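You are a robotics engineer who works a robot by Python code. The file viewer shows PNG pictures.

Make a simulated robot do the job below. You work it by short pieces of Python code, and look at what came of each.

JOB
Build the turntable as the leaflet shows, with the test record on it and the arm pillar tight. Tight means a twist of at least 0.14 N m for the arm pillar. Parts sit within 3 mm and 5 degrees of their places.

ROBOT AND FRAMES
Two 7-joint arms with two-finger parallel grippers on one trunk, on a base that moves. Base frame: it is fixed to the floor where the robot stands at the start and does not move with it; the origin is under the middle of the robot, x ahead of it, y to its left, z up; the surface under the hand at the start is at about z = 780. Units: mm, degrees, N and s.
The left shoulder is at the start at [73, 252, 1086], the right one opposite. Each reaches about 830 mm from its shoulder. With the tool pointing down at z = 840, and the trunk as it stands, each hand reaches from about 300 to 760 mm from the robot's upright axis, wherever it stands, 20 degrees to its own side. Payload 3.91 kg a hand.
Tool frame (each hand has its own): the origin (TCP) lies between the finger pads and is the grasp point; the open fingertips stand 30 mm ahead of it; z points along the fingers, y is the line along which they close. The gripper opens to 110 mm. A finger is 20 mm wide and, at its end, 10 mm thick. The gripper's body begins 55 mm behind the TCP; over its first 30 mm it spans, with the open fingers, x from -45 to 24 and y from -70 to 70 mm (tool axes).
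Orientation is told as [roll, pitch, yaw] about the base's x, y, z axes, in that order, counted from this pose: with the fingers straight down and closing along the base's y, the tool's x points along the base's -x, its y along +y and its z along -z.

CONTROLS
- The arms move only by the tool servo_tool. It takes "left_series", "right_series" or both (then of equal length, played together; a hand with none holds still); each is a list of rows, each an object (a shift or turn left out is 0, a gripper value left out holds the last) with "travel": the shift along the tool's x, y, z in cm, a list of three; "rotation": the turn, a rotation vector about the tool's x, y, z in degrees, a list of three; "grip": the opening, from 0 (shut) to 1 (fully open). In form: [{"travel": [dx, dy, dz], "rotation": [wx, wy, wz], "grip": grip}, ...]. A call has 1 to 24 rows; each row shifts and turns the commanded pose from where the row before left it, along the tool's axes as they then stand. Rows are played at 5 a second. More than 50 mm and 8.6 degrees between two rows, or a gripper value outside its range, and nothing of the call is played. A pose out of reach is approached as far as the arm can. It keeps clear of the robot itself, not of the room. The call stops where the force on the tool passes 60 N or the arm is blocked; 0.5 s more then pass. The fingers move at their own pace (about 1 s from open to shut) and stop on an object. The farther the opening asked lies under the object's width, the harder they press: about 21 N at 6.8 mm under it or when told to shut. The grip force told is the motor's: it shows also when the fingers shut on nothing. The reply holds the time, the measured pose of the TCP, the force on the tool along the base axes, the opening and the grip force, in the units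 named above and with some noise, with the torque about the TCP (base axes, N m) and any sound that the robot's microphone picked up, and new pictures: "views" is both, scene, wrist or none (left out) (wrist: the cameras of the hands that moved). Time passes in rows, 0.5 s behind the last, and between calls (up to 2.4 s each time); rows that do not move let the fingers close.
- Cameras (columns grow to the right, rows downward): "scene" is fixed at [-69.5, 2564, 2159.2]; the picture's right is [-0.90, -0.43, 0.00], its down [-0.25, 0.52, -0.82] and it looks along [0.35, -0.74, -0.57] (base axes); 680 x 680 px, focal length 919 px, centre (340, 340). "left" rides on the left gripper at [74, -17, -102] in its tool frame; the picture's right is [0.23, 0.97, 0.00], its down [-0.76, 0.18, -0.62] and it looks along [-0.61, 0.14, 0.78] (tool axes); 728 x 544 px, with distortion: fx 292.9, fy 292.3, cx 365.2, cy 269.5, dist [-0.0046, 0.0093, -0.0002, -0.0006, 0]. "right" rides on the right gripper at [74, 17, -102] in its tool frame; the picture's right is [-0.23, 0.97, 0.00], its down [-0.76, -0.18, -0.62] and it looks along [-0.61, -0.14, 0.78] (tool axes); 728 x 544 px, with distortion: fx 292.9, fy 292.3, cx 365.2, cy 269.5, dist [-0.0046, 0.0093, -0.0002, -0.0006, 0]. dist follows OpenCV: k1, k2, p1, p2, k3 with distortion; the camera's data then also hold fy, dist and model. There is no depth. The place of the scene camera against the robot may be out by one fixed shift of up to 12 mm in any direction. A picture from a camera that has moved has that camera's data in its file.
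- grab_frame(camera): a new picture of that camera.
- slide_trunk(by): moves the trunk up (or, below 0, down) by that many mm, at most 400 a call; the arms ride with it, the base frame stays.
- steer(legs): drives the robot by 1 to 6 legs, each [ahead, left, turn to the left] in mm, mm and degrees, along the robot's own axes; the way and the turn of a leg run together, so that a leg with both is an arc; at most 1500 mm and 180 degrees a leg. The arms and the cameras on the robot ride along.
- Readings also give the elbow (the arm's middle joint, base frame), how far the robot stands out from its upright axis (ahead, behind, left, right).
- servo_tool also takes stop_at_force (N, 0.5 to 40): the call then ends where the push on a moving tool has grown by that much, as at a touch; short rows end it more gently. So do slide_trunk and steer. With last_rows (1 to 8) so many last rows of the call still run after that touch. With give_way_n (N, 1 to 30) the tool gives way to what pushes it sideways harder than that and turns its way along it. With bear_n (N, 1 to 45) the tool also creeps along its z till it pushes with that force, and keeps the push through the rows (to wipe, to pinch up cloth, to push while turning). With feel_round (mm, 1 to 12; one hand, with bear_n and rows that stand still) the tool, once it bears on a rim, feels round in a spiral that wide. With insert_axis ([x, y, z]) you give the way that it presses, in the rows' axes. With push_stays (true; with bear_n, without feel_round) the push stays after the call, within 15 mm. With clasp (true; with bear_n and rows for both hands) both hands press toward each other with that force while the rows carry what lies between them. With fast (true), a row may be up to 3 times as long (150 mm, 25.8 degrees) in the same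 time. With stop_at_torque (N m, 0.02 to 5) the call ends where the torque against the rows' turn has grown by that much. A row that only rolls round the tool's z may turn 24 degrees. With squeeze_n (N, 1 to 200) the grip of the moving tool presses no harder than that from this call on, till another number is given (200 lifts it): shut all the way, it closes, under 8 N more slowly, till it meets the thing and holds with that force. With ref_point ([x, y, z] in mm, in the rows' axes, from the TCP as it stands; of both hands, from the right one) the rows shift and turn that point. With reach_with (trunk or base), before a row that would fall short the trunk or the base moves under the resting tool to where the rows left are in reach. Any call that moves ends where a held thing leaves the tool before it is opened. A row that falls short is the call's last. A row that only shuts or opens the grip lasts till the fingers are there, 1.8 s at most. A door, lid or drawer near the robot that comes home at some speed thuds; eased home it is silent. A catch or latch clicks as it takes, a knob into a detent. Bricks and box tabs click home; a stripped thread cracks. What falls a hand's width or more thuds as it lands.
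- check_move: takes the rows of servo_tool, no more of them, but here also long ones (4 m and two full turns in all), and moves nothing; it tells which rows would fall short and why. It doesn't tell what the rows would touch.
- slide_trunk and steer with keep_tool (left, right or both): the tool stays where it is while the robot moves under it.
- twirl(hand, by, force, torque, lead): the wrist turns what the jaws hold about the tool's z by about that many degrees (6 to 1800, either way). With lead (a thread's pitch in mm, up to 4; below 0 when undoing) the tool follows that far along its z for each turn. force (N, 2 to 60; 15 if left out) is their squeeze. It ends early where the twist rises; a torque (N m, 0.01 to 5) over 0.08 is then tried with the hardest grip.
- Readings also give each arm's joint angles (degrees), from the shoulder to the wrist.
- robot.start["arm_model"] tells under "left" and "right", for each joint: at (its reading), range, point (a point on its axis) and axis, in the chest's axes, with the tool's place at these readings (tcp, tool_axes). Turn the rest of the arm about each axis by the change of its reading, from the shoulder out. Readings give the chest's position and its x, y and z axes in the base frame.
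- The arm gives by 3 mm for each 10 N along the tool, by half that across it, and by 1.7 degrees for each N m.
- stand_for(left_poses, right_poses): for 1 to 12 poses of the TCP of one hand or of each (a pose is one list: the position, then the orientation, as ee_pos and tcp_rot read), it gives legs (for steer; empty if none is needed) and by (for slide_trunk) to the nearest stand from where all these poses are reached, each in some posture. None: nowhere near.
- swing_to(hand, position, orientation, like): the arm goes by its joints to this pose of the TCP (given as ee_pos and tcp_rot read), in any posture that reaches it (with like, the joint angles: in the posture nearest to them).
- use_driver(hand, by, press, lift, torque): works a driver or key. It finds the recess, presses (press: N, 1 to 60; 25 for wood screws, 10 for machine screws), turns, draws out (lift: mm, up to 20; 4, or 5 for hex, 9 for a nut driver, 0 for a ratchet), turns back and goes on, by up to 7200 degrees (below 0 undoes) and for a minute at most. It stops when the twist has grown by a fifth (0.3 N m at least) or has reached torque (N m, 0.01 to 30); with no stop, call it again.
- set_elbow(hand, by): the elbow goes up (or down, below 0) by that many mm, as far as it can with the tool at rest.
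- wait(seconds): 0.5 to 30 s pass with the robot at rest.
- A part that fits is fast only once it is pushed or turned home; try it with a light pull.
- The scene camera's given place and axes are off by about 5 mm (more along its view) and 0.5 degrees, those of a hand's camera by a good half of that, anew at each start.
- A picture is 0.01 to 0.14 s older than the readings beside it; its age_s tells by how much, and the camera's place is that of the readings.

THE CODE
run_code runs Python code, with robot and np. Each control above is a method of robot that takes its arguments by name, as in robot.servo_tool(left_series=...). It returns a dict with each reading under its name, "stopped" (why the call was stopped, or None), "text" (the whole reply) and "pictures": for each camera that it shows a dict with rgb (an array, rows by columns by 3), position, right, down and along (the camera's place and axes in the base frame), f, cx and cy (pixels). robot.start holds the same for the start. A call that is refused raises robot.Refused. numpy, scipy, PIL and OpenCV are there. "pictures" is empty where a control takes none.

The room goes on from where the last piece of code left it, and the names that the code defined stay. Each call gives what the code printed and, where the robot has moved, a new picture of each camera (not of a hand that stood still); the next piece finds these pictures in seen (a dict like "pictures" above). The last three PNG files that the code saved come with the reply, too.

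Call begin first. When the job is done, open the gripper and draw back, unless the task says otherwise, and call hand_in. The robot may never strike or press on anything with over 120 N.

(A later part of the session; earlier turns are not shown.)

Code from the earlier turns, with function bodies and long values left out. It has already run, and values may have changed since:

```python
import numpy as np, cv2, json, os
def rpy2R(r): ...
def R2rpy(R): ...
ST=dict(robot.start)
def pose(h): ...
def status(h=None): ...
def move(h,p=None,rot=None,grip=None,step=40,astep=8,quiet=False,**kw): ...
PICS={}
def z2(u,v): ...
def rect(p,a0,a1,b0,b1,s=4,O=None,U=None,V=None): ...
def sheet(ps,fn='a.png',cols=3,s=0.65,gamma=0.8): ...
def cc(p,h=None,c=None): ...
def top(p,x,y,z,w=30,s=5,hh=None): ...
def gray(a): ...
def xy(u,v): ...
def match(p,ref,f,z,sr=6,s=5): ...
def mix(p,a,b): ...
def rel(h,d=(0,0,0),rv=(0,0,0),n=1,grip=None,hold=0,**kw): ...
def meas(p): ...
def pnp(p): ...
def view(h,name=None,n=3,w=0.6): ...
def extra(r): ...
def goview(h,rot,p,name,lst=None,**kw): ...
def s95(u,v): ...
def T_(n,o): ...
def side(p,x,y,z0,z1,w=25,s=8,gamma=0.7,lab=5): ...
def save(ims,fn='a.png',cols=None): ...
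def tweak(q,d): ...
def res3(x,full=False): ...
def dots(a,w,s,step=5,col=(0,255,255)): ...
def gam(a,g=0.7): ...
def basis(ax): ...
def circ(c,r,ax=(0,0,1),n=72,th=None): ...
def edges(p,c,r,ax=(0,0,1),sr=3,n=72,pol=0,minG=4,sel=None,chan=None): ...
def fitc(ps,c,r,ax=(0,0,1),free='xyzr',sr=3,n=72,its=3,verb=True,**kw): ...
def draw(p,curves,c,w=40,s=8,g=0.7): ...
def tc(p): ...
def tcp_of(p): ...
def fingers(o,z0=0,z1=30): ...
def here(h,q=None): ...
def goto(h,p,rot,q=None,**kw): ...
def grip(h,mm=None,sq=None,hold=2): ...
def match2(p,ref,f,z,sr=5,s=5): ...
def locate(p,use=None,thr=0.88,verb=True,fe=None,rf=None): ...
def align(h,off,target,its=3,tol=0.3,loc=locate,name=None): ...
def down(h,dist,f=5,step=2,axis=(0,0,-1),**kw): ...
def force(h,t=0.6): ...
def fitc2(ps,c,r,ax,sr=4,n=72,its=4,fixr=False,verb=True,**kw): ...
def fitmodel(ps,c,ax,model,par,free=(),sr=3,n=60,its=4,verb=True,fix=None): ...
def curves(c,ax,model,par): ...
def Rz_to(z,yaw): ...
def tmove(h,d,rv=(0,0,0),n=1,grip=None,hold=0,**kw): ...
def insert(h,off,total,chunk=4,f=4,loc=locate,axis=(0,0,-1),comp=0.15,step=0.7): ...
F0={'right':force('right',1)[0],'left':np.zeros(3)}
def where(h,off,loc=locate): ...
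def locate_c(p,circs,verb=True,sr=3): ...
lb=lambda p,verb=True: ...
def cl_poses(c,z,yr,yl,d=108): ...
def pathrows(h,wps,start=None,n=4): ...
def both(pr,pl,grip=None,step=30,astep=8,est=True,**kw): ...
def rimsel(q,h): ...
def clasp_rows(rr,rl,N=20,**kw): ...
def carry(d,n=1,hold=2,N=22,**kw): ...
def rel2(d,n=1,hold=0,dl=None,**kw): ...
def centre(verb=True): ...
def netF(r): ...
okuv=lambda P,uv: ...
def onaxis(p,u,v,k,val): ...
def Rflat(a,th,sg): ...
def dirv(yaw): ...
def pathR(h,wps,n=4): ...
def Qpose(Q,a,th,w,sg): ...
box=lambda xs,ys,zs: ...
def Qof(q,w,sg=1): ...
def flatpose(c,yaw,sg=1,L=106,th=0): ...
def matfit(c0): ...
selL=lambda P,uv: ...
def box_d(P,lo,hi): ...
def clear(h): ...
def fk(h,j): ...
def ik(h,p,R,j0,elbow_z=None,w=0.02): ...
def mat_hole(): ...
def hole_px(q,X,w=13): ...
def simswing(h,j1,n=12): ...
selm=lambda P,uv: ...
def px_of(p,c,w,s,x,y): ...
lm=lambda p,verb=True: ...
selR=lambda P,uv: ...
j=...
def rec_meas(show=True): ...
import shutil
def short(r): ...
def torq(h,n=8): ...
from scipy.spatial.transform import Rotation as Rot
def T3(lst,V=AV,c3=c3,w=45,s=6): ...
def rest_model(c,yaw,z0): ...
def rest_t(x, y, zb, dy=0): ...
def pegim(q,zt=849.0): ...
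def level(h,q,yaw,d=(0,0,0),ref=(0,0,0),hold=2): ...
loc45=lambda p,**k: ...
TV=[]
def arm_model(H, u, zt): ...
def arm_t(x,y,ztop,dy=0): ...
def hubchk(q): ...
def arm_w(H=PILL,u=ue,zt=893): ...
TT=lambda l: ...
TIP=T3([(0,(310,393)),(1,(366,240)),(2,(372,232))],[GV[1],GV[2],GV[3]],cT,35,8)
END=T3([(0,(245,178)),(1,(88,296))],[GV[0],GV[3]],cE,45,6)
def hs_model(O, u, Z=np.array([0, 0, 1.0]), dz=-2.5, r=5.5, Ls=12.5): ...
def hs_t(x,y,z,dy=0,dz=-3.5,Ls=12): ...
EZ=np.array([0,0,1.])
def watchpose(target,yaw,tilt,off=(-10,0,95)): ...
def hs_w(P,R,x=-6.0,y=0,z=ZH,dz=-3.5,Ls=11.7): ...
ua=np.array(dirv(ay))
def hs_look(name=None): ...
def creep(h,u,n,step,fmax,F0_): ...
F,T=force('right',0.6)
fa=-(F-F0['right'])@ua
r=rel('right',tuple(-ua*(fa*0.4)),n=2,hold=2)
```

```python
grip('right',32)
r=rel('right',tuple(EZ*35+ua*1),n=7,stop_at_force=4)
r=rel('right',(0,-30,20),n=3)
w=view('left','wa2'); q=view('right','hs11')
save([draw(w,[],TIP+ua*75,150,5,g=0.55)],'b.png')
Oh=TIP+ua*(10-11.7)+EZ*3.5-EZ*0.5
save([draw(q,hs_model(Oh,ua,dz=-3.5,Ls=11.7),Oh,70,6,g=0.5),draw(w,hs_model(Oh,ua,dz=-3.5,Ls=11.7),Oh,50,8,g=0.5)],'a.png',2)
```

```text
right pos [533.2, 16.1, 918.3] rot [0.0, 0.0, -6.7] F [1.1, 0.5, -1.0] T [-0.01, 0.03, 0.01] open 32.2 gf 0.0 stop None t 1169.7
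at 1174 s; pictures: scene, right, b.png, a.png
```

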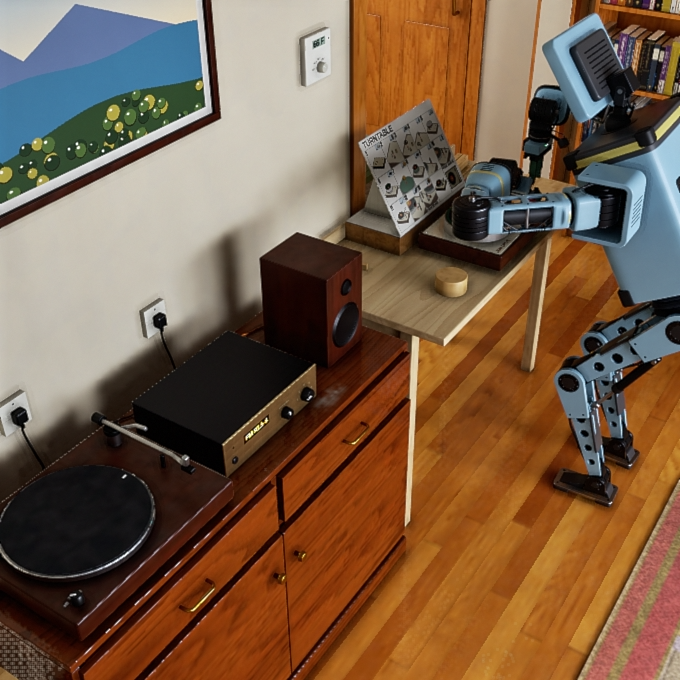

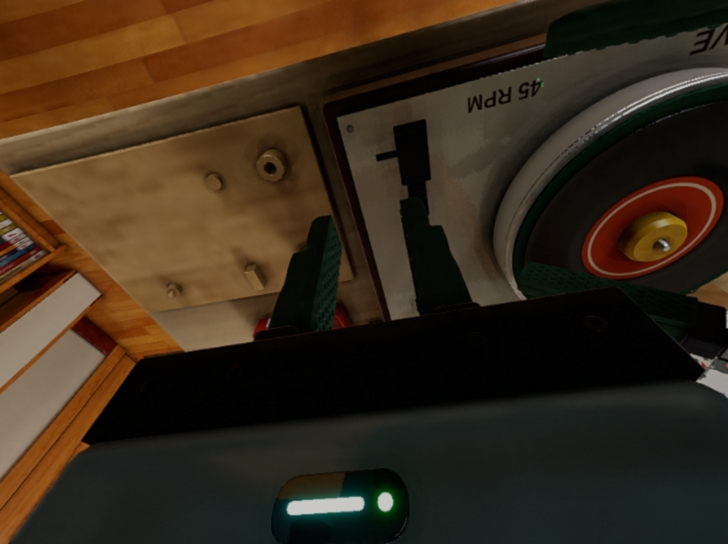

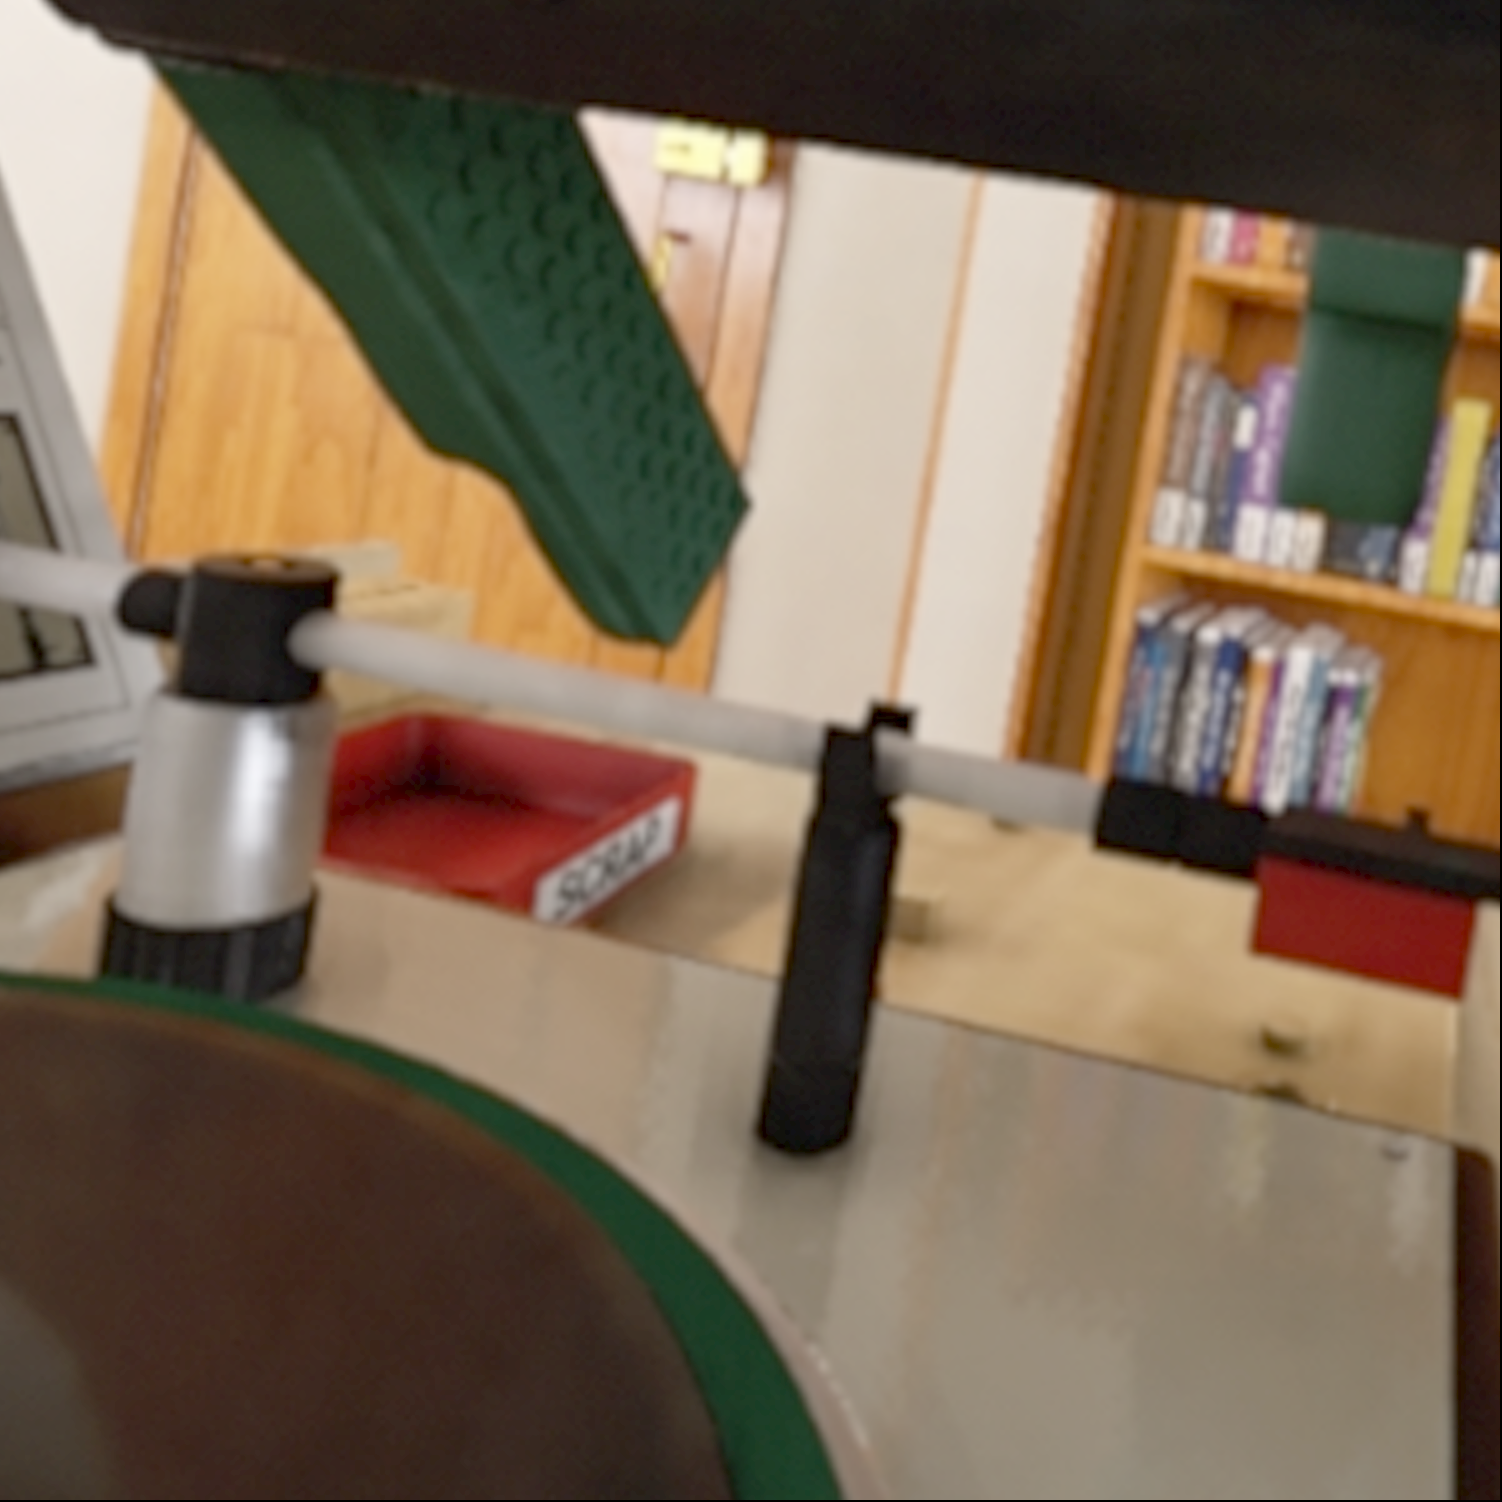

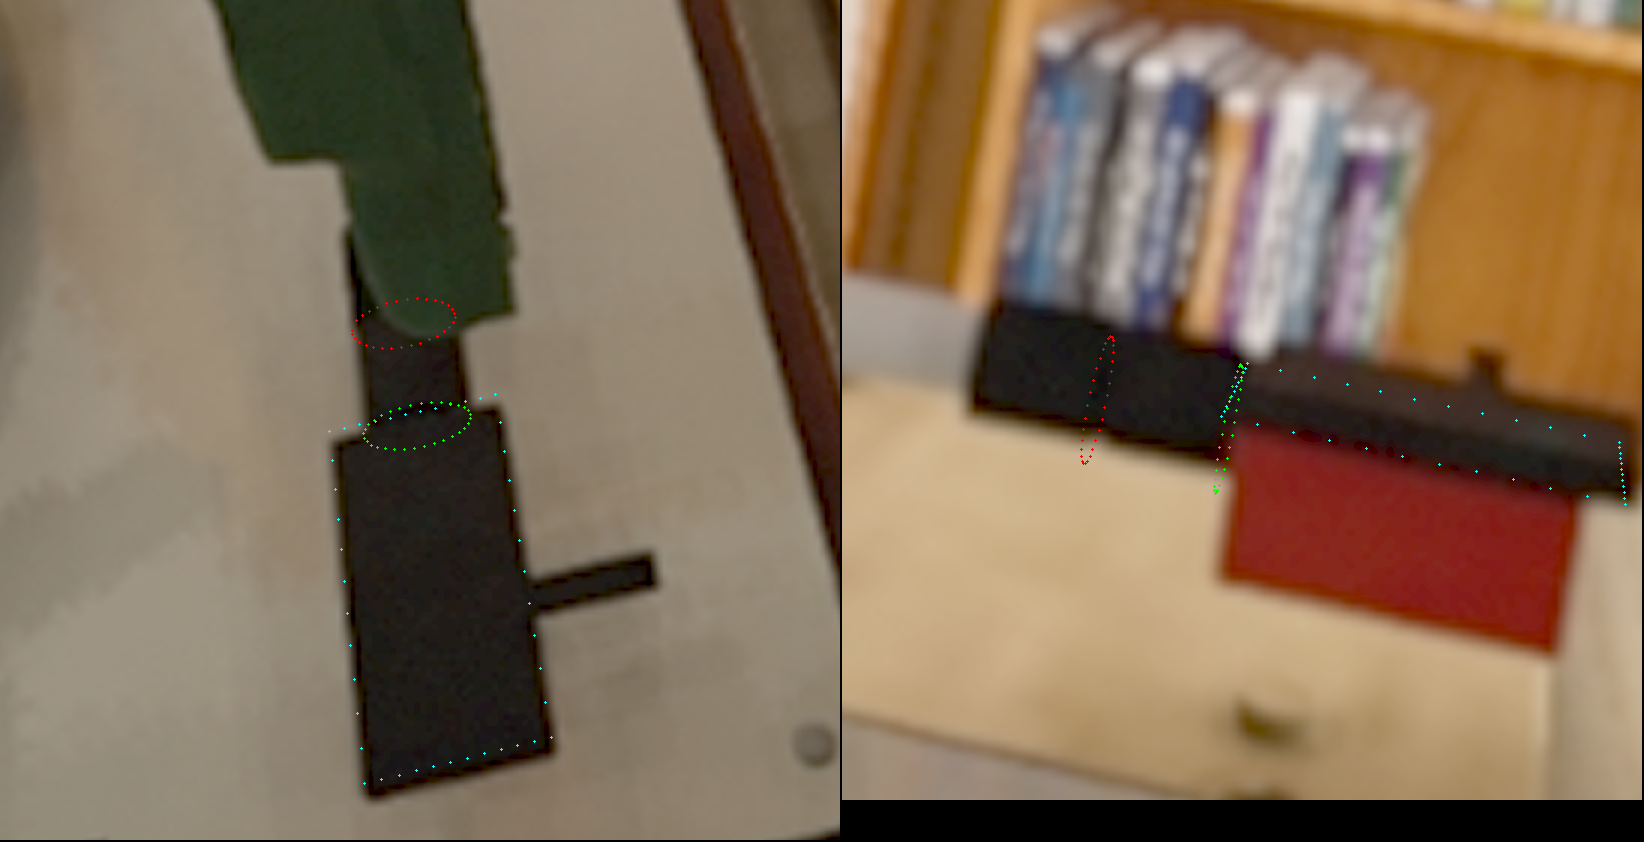

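```python
r=move('left',[555,190,1020],[0,-50,-96.6])
grip('right',90)
move('right',[560,-120,965],[0,0,-7])
CV=[]
goview('right',[0,0,-7],[625,-135,875],'cw0',CV)
goview('right',[0,0,-7],[680,-145,868],'cw1',CV)
goview('right',[0,35,-7],[590,-135,880],'cw2',CV) if False else None
c=[629.1,-120.7]
res=fitc(CV,[c[0],c[1],805],12.2,free='xyzr',sr=3)
res2=fitc(CV,res[:3],4.2,free='xyr',sr=2)
ims=[draw(q,[],[c[0],c[1],800],32,10,g=0.6) for q in CV+[TV[3]]]
ims+=[draw(q,[circ(res[:3],12.5),circ([res[0],res[1],788],12.5),circ(res[:3],4.2,n=24)],[c[0],c[1],800],32,10,g=0.6) for q in CV+[TV[3]]]
save(ims,'a.png',3)
save([rect(PICS['bot1'],165,255,15,100,11)],'b.png')
```

```text
left pos [556.2, 190.5, 1020.6] rot [0.0, -49.9, -96.5] F [-0.3, -0.2, 0.6] T [0.02, 0.01, 0.02] open 109.8 gf 0.1 stop None t 1175.4
right pos [533.6, -12.8, 971.5] rot [0.0, 0.0, -6.7] F [0.3, 0.4, 0.0] T [-0.02, 0.0, 0.02] open 89.8 gf 0.1 stop None t 1176.8
right pos [561.0, -119.5, 966.8] rot [0.0, 0.0, -6.7] F [-0.3, 0.3, 0.4] T [0.02, 0.01, -0.04] open 89.8 gf 0.0 stop None t 1178.0
right pos [623.3, -137.8, 873.1] rot [-0.1, 0.1, -7.2] F [-0.7, 0.7, 0.5] T [0.01, 0.01, 0.01] open 89.8 gf 0.1 stop None t 1179.0
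[437.8, -382.6, 1052.0]
right pos [680.6, -143.0, 869.8] rot [-0.1, 0.2, -7.1] F [0.0, -0.7, 0.8] T [-0.03, -0.01, 0.0] open 89.8 gf 0.0 stop None t 1180.4
[462.8, -355.1, 1053.1]
circle [ 629.52 -121.27  804.37   12.62] n 100 med 0.33
circle [ 629.47 -120.89  804.37    4.72] n 102 med 0.18
at 1181 s; pictures: scene, right, left, a.png, b.png
```

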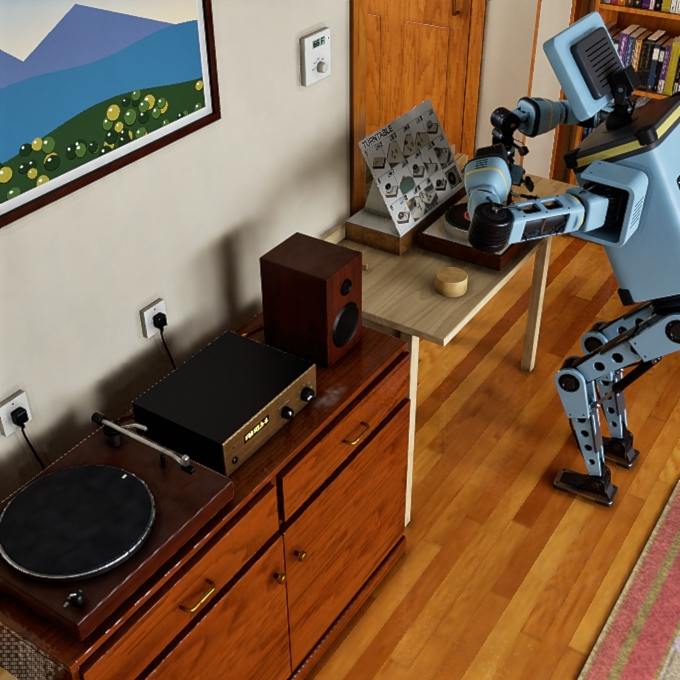

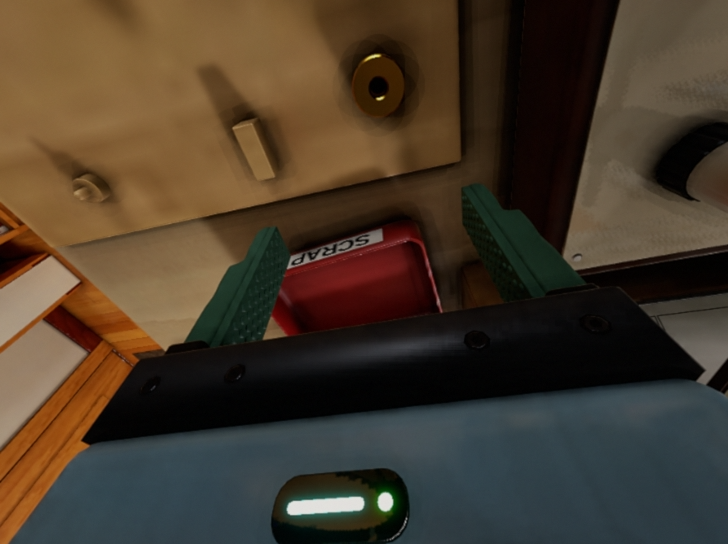

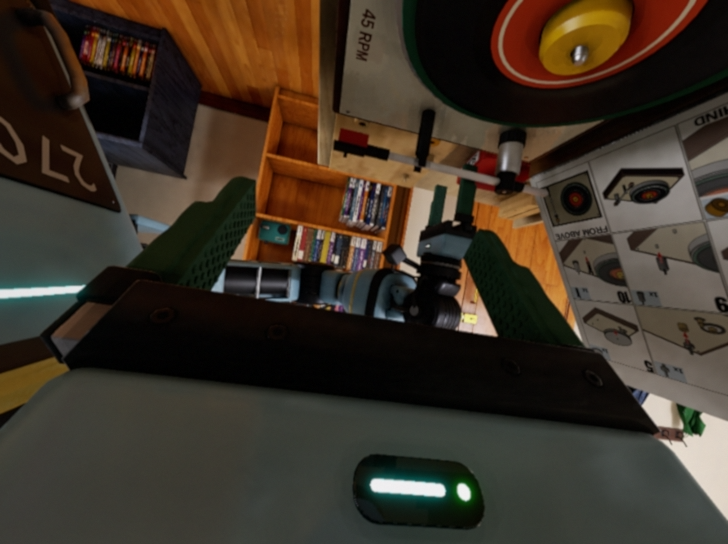

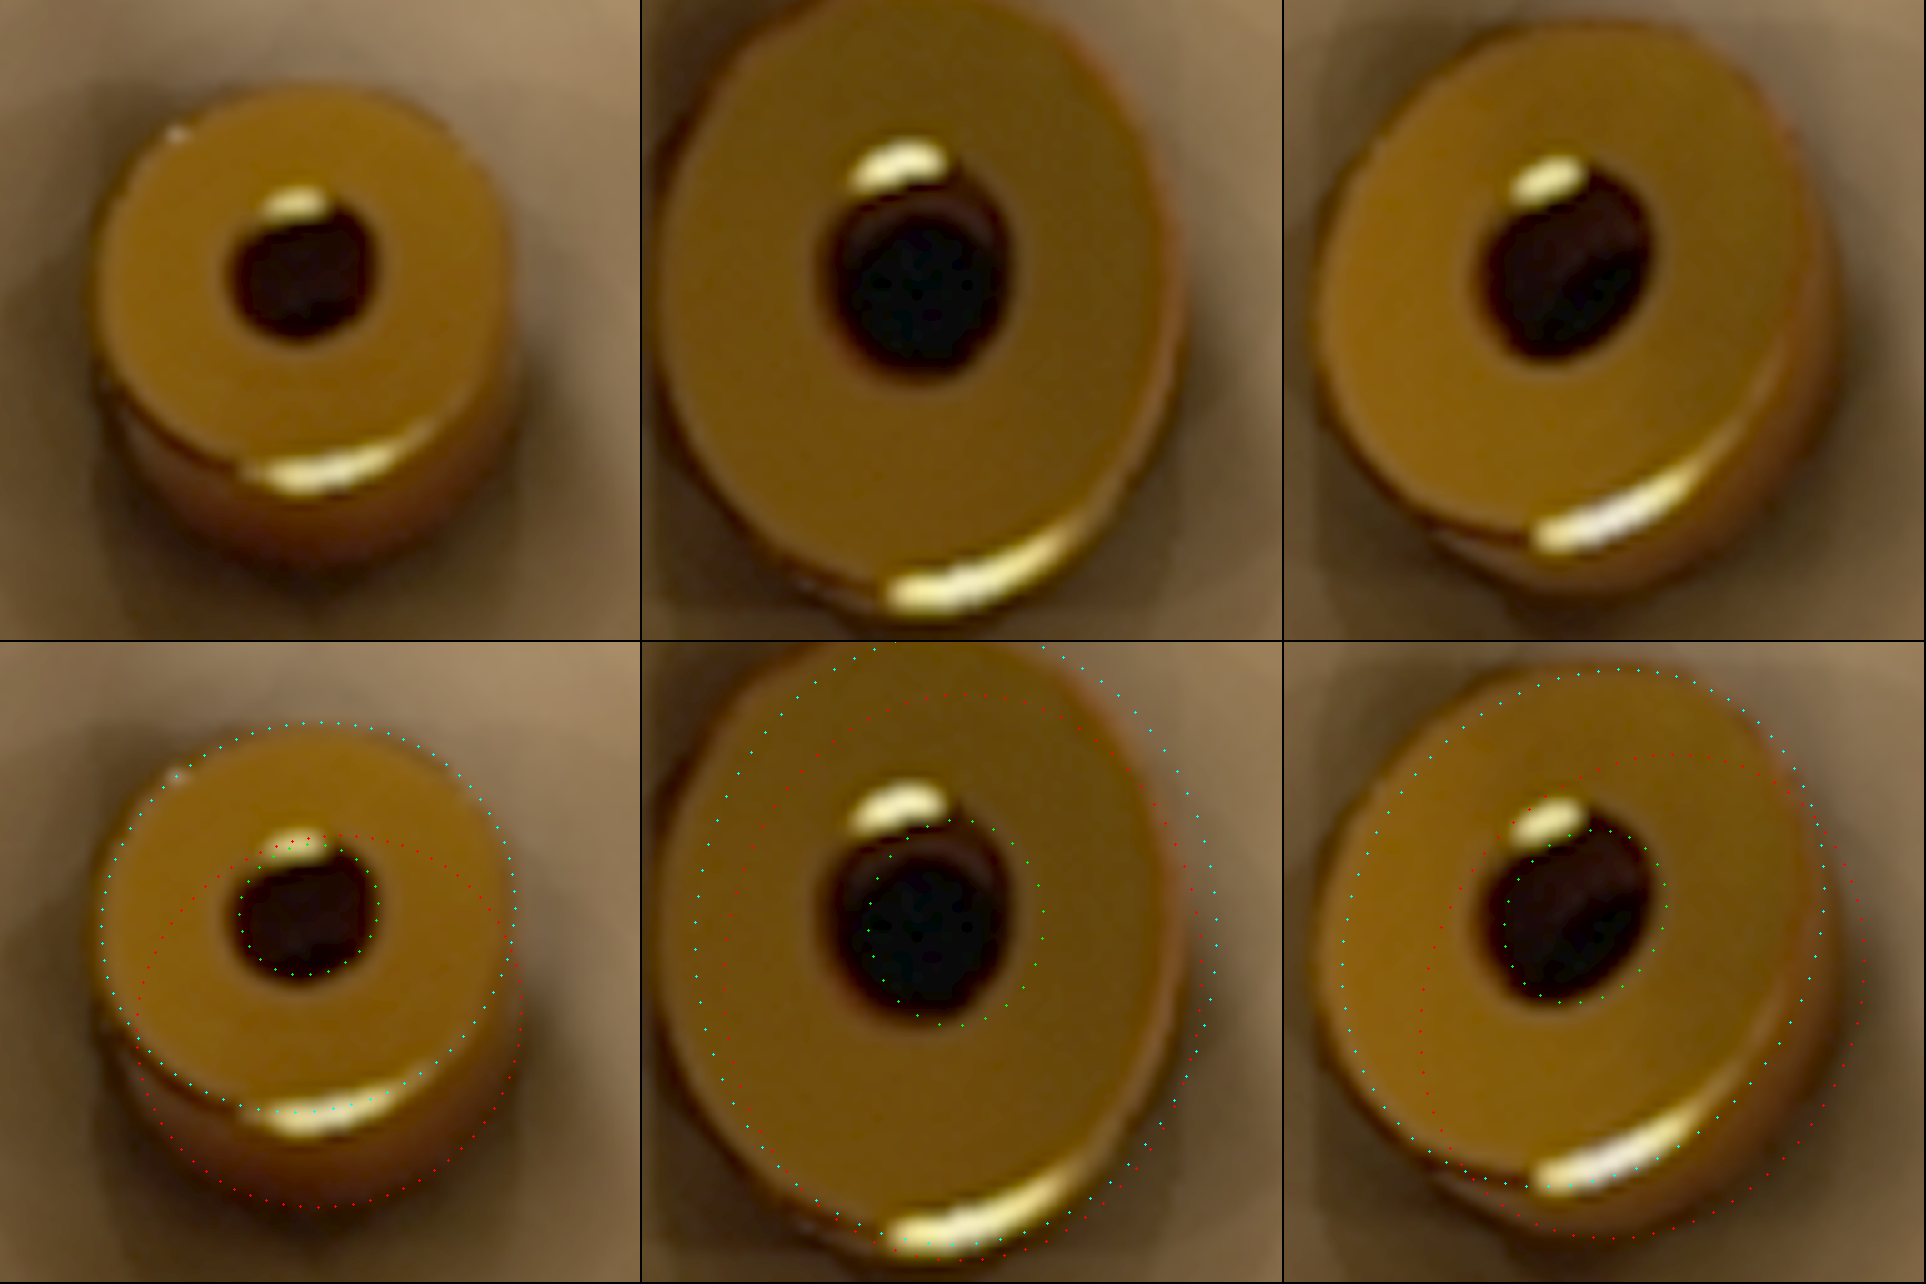

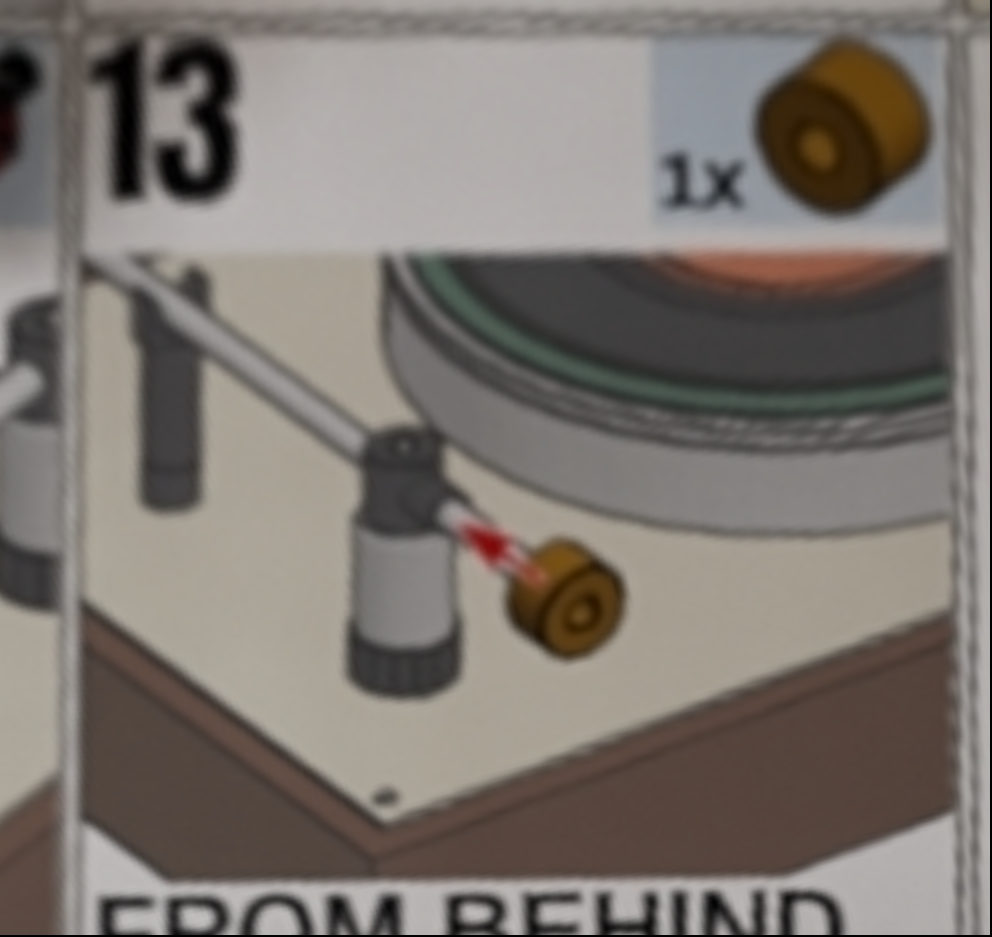

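```python
def Ry(a): return Rot.from_rotvec([0,np.radians(a),0]).as_matrix()
CWW=np.array([629.6,-120.6,796.0]); PHI=50
Rp=rpy2R([0,0,-96.6])@Ry(PHI); CT=np.array([-5.96,0,25.9]); pp=CWW-Rp@CT
Rq=rpy2R([0,0,-6.5])@Ry(-(90-PHI)); AXT=Rp.T@np.array([0,0,-1.]); print('axis in tool',AXT,'placed axis',Rq@AXT,ua)
pq0=END+ua*12-Rq@CT; pq1=END-ua*25-Rq@CT
print(pp,R2rpy(Rp),pq0,pq1,R2rpy(Rq))
path=[(np.array([620,-170,930.]),rpy2R([0,0,-96.6])),(pp+[0,0,90],Rp),(pp,Rp),(pp+[0,0,120],Rp),(np.array([640,-130,980.]),rpy2R([0,0,-60])),(pq0+[-20,-30,70],Rq),(pq0,Rq),(pq1,Rq)]
print(robot.check_move(right_series=pathR('right',path))['text'])
j=np.array(ST['right_joint angles'])
for p_,R_ in path:
    j,e,el=ik('right',np.array(p_),R_,j); print(np.round(p_),np.round(j),round(float(e),2),np.round(el))
```

```text
axis in tool [-0.77  0.    0.64] placed axis [ 0.99 -0.11 -0.  ] [ 0.99 -0.11  0.  ]
[ 627.76 -136.5   817.21] [  0.   50.  -96.6] [741.7   -6.63 909.52] [704.94  -2.44 909.52] [ -0.  -40.   -6.5]
Traceback (most recent call last):
  File "code166", line 8, in <module>
    print(robot.check_move(right_series=pathR('right',path))['text'])
          ~~~~~~~~~~~~~~~~^^^^^^^^^^^^^^^^^^^^^^^^^^^^^^^^^^
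Refused: the rows must be a list of 1 to 24 entries
at 1181 s; pictures: none, as the robot has not moved
```

```python
def longrows(h,path):
    p,R=pose(h)[:2] if isinstance(pose(h),tuple) else None
    p=np.array(p,float); R=R if np.shape(R)==(3,3) else rpy2R(R); rows=[]
    for p1,R1 in path:
        rows.append({'travel':[float(v) for v in R.T@(np.array(p1)-p)/10],'rotation':[float(v) for v in np.degrees(Rot.from_matrix(R.T@R1).as_rotvec())]}); p,R=np.array(p1,float),R1
    return rows
print(robot.check_move(right_series=longrows('right',path))['text'])
j=np.array(ST['right_joint angles'])
for p_,R_ in path:
    j,e,el=ik('right',np.array(p_),R_,j); print(np.round(p_),np.round(j),round(float(e),2),np.round(el))
```

```text
every row is in reach
[ 620. -170.  930.] [117.  50. -80. 111. -90.  98. -29.] 0.0 [ 417. -399. 1080.]
[ 628. -137.  907.] [ 93.  61. -65. 107. -62.  62. -57.] 0.0 [ 344. -435. 1015.]
[ 628. -137.  817.] [ 85.  59. -69. 101. -65.  56. -67.] 0.0 [ 342. -425.  982.]
[ 628. -137.  937.] [ 96.  61. -64. 107. -61.  64. -54.] 0.0 [ 346. -436. 1025.]
[ 640. -130.  980.] [123.  41. -79. 105. -85. 102. -63.] 0.0 [ 453. -367. 1106.]
[722. -37. 980.] [ 128.   30.  -93.  112. -123.   83.  -96.] 0.0 [ 492. -312. 1129.]
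[742.  -7. 910.] [ 122.   23.  -97.  105. -131.   79.  -92.] 0.0 [ 512. -279. 1092.]
[705.  -2. 910.] [ 122.   24.  -97.  113. -132.   84.  -87.] 0.0 [ 509. -286. 1092.]
at 1181 s; pictures: scene
```

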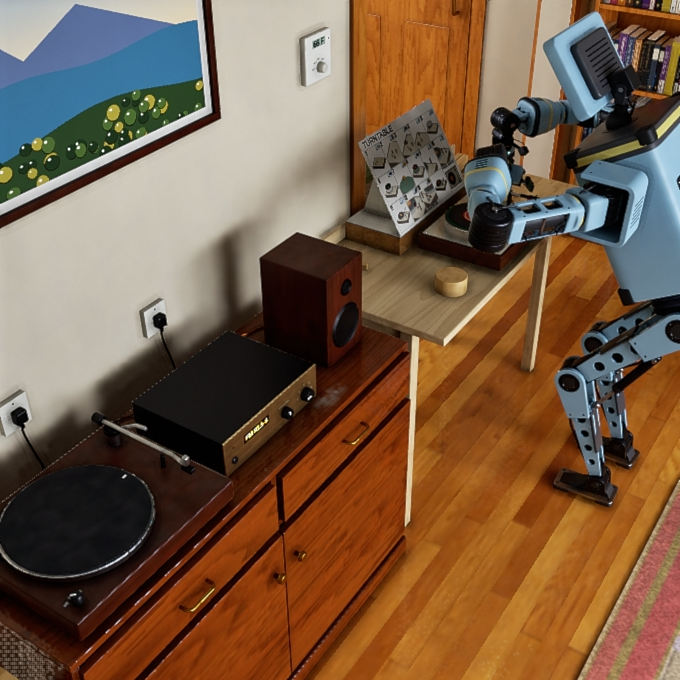

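```python
grip('right',42)
r=rel('right',(-20,-15,60),n=3)
r=move('right',[620,-170,930],[0,0,-96.6])
r=move('right',list(pp+[0,0,90]),[0,50,-96.6],astep=6); clear('right')
r=move('right',list(pp+[0,0,25]),[0,50,-96.6],step=10,stop_at_force=5); clear('right')
q=view('right','cw3'); P,R=tcp_of(q); print(P,R2rpy(R))
res=fitc([q],[CWW[0],CWW[1],804],4.7,free='xy',sr=4)
aim=P+R@CT; print('aim',aim,'err',res[:2]-aim[:2])
save([draw(q,[circ(res[:3],4.7,n=24),circ(res[:3],13),circ([res[0],res[1],788],13),circ([aim[0],aim[1],804],13)],res[:3],50,8,g=0.6)],'a.png')
```

```text
right pos [680.3, -143.5, 869.6] rot [0.0, 0.0, -7.3] F [0.1, -0.3, -0.5] T [-0.03, 0.01, 0.0] open 41.6 gf 0.1 stop None t 1182.1
right pos [619.6, -167.6, 929.9] rot [0.1, 0.0, -96.6] F [-0.4, 0.3, -0.4] T [-0.01, -0.02, -0.01] open 41.6 gf 0.1 stop None t 1186.2
right pos [629.0, -136.7, 906.5] rot [0.4, 50.2, -96.3] F [-1.0, 0.0, 0.5] T [0.01, 0.0, 0.0] open 41.6 gf 0.1 stop None t 1188.5
right elbow [ 341.2 -434.6 1010.1] wrist [ 611.66 -281.64 1028.12] forearm clearance to table 179.2 joints [91.0, 60.6, -63.4, 106.3, -62.9, 62.7, -57.4]
right pos [625.7, -137.5, 842.6] rot [-0.3, 49.8, -96.8] F [0.3, -0.3, 1.4] T [0.0, -0.02, 0.0] open 41.6 gf 0.0 stop None t 1191.5
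right elbow [ 339.1 -429.1  991.2] wrist [ 609.51 -281.72  965.24] forearm clearance to table 131.1 joints [85.4, 59.3, -66.7, 103.1, -64.7, 58.2, -63.8]
[ 625.67 -137.87  842.62] [ -0.34  49.84 -96.8 ]
circle [ 630.03 -120.01  804.      4.7 ] n 72 med 0.22
aim [ 627.41 -122.02  821.36] err [2.62 2.01]
at 1192 s; pictures: scene, right, a.png
```

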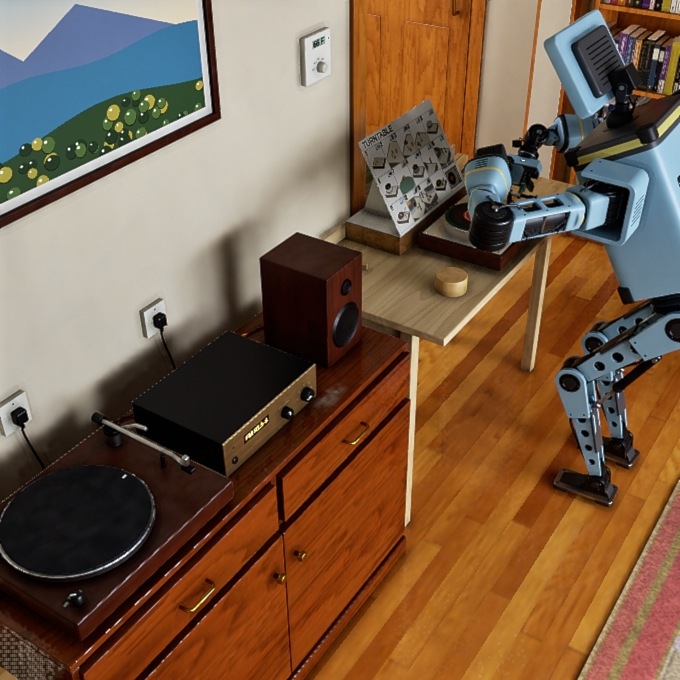

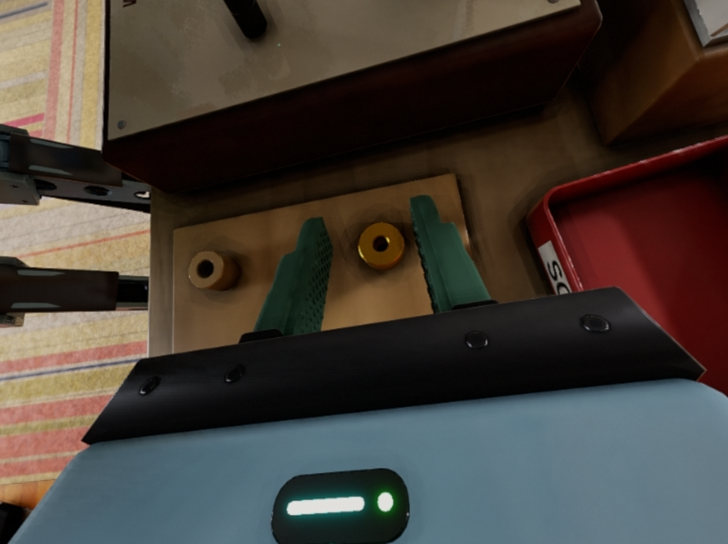

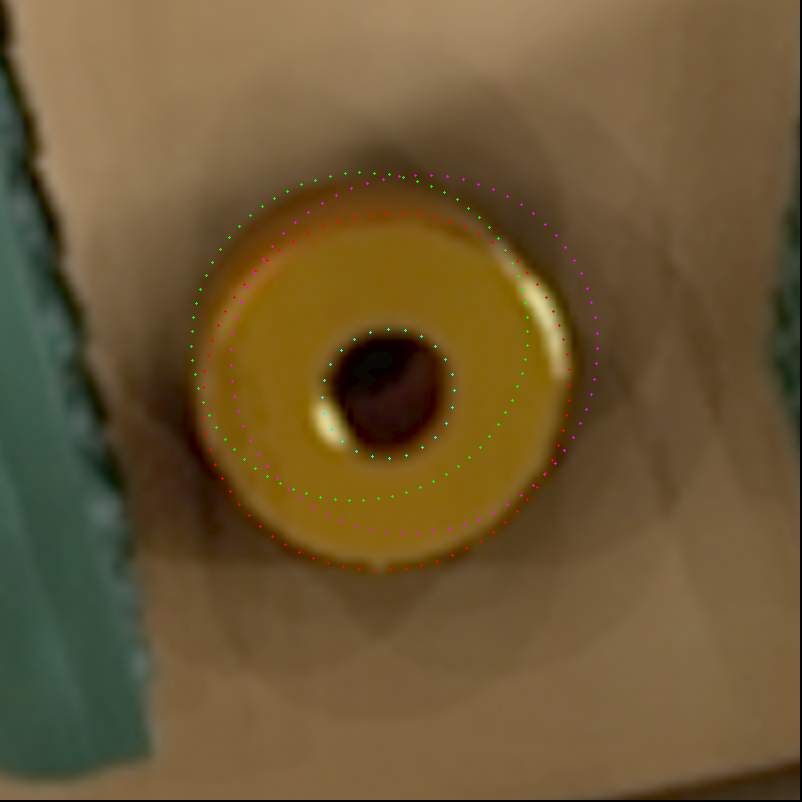

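```python
r=rel('right',(2.6,2.0,-10),n=3)
r=rel('right',(0,0,-(P[2]-10-816.8)),n=10,hold=2,stop_at_force=4); status('right')
if r['stopped']: r=rel('right',(0,0,1.2),n=1,hold=2)
q=view('right','cw4'); P,R=tcp_of(q); print(P,R2rpy(R))
res=fitc([q],[CWW[0],CWW[1],804],4.7,free='xy',sr=4); aim=P+R@CT; e=res[:2]-aim[:2]; print('aim',aim,'err',e)
if np.linalg.norm(e)>0.8: r=rel('right',(e[0],e[1],0),n=2,hold=2,stop_at_force=4)
grip('right',0,6); grip('right',0,200)
q2=view('right','cw5'); P,R=tcp_of(q2)
res=fitc([q2],[CWW[0],CWW[1],804],4.7,free='xy',sr=4); FACE=R.T@(res[:3]-P); AXT=R.T@np.array([0,0,-1.]); print('face in tool',FACE,AXT)
r=rel('right',(0,0,8),n=3); r=rel('right',(0,0,60),n=4)
q3=view('right','cw6'); print(force('right',1))
cw_t=lambda f,a: [circ(f,4.7,a,24),circ(f,13,a),circ(f+a*16,13,a)]
save([draw(tc(x),cw_t(FACE,AXT),FACE,50,8,g=0.6) for x in (q2,q3)],'a.png',2)
```

```text
right pos [629.3, -136.0, 817.7] rot [-0.4, 49.8, -96.7] F [0.2, -0.5, 0.5] T [-0.03, 0.02, -0.01] open 41.6 gf 0.1 stop None t 1195.5
[ 629.79 -136.4   817.72] [ -0.34  49.85 -96.69]
circle [ 631.38 -120.18  804.      4.7 ] n 72 med 0.26
aim [ 631.5  -120.54  796.46] err [-0.12  0.36]
right pos [629.4, -136.0, 817.9] rot [-0.3, 50.0, -96.7] F [1.0, -0.1, 0.2] T [0.0, 0.01, 0.02] open 25.7 gf 4.5 stop None t 1198.1
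right pos [629.4, -136.0, 817.9] rot [-0.4, 49.9, -96.8] F [-0.1, 0.5, 0.1] T [0.04, 0.01, -0.01] open 25.0 gf 20.0 stop None t 1198.8
circle [ 631.57 -120.24  804.      4.7 ] n 72 med 0.29
face in tool [-0.1  -0.05 21.35] [-0.77  0.    0.64]
(array([ 0.1 , -0.06, -0.84]), array([0.01, 0.04, 0.03]))
at 1203 s; pictures: scene, right, a.png
```

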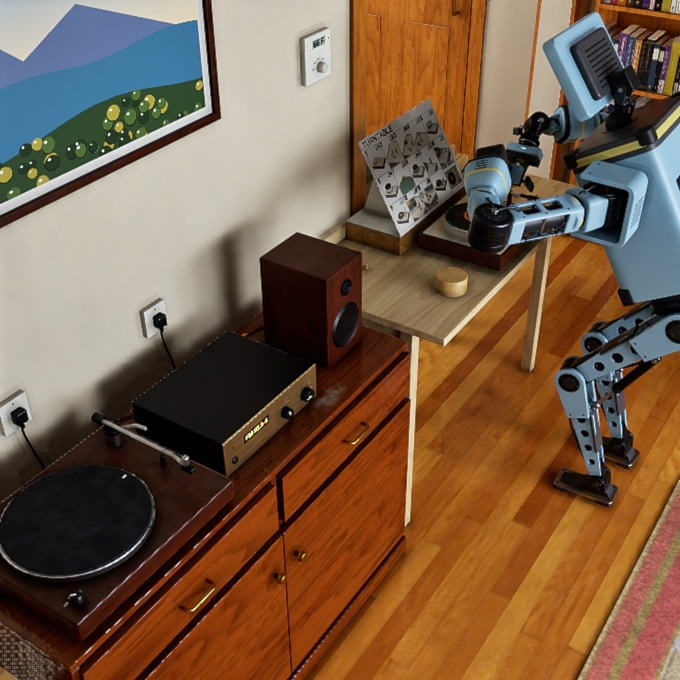

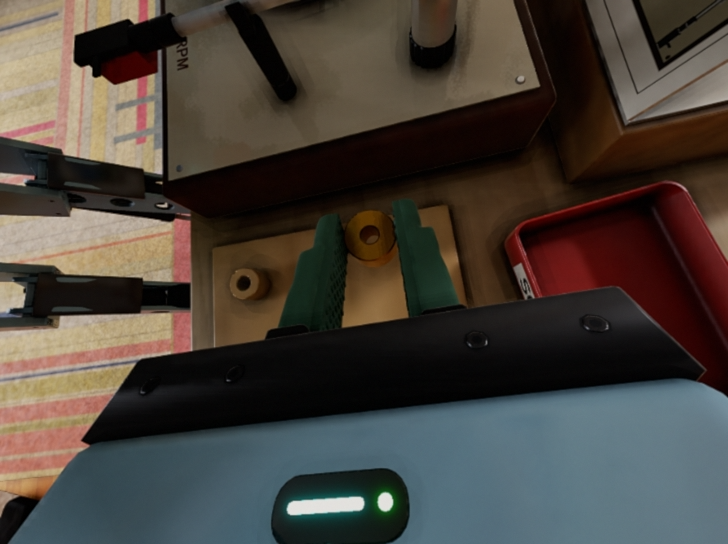

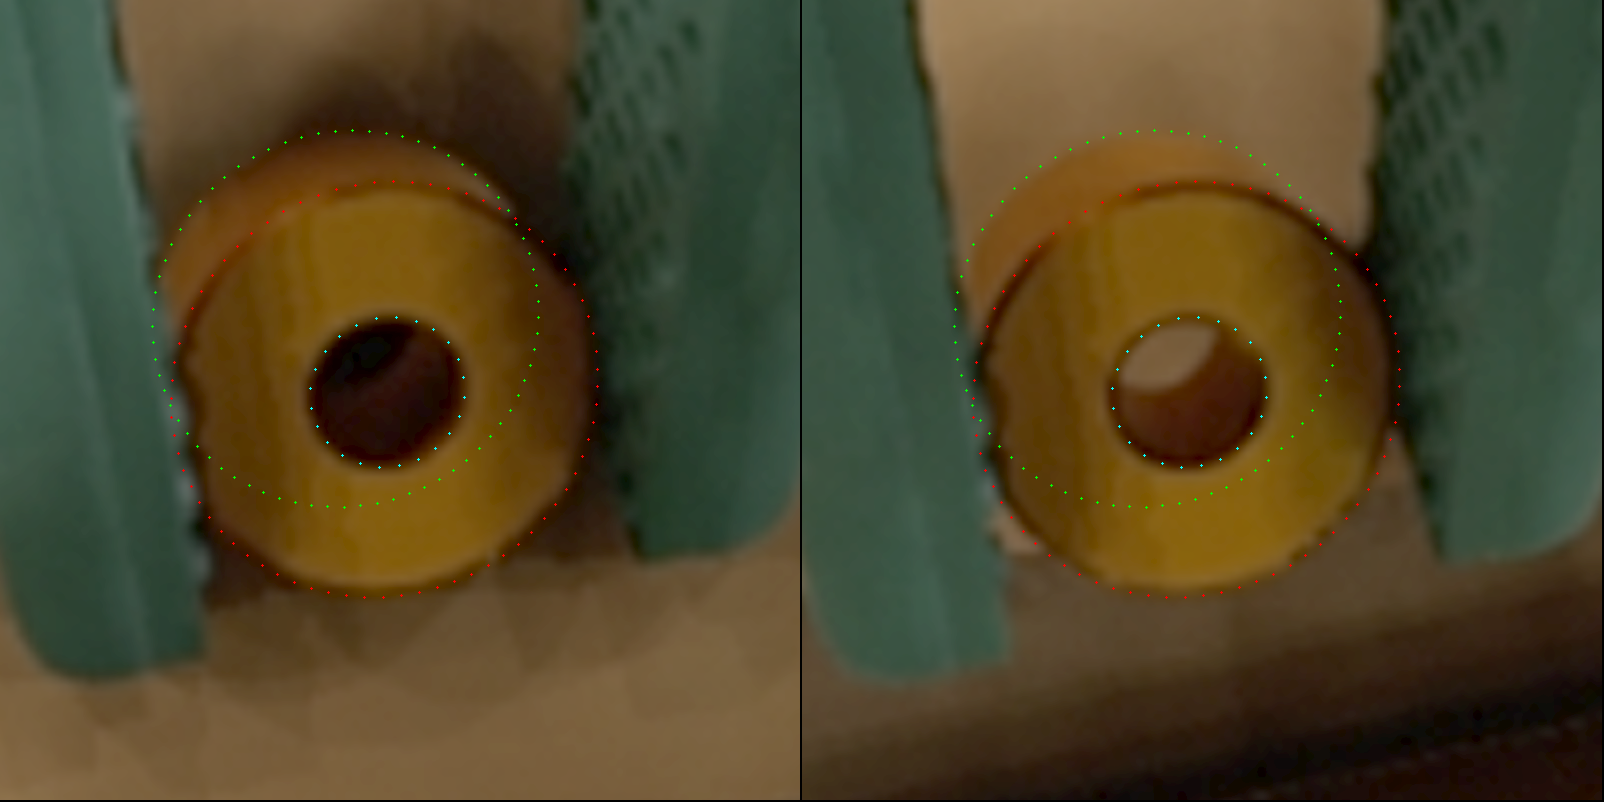

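```python
r=rel('right',(0,-10,70),n=4)
r=move('right',[640,-130,985],[0,0,-60],step=25,astep=6)
r=move('right',[690,-40,985],[0,-40,-6.5],step=25,astep=6)
q=view('right','cw7')
im0=draw(tc(q),cw_t(FACE,AXT),FACE,50,6,g=0.6)
pq=END+ua*10-Rq@FACE; print(pq)
r=move('right',list(pq+[-8,0,60]),[0,-40,-6.5],step=15)
pw,Rw=watchpose(END,-96.6,50,off=(-10,45,140)); print(pw)
r=move('left',list(pw+[-20,40,30]),[0,-50,-96.6],step=25)
r=move('left',list(pw),[0,-50,-96.6],step=12,stop_at_force=8); clear('left')
r=move('right',list(pq+[0,0,30]),[0,-40,-6.5],step=8,stop_at_force=5)
w=view('left','wa3'); q=view('right','cw8')
save([im0,draw(w,arm_w(zt=894),END,75,4,g=0.6),draw(q,arm_w(zt=894),END,75,4,g=0.6)],'a.png',3)
```

```text
right pos [639.0, -130.4, 983.1] rot [-0.1, 0.0, -60.1] F [-0.2, -0.1, -1.4] T [0.02, 0.0, -0.01] open 25.0 gf 19.5 stop None t 1207.2
right pos [689.6, -40.1, 984.5] rot [0.2, -39.9, -6.6] F [-0.1, 0.1, 0.1] T [-0.01, 0.02, 0.0] open 25.0 gf 19.8 stop None t 1210.0
[747.08  -7.2  909.8 ]
right pos [738.5, -7.2, 968.6] rot [-0.4, -40.1, -6.2] F [-0.2, 0.2, -0.5] T [-0.02, 0.04, 0.03] open 25.0 gf 20.1 stop None t 1211.9
[719.22 110.42 975.84]
left pos [698.0, 150.9, 1006.4] rot [-0.4, -49.9, -96.7] F [0.7, -0.1, 0.2] T [0.0, 0.02, 0.0] open 109.8 gf 0.1 stop None t 1213.6
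left pos [719.5, 107.5, 977.3] rot [0.0, -50.5, -96.4] F [-0.5, -0.5, 0.0] T [0.0, -0.01, 0.05] open 109.8 gf 0.0 stop None t 1216.2
left elbow [ 568.3  511.1 1070.6] wrist [ 735.84  253.19 1098.15] forearm clearance to table 232.6 joints [116.7, 38.9, -82.4, 95.0, 118.9, -54.6, -42.7]
right pos [747.0, -7.2, 940.1] rot [-0.3, -40.1, -6.2] F [0.7, 0.1, -0.5] T [-0.01, 0.04, 0.04] open 25.0 gf 20.0 stop None t 1217.8
at 1219 s; pictures: scene, right, left, a.png
```

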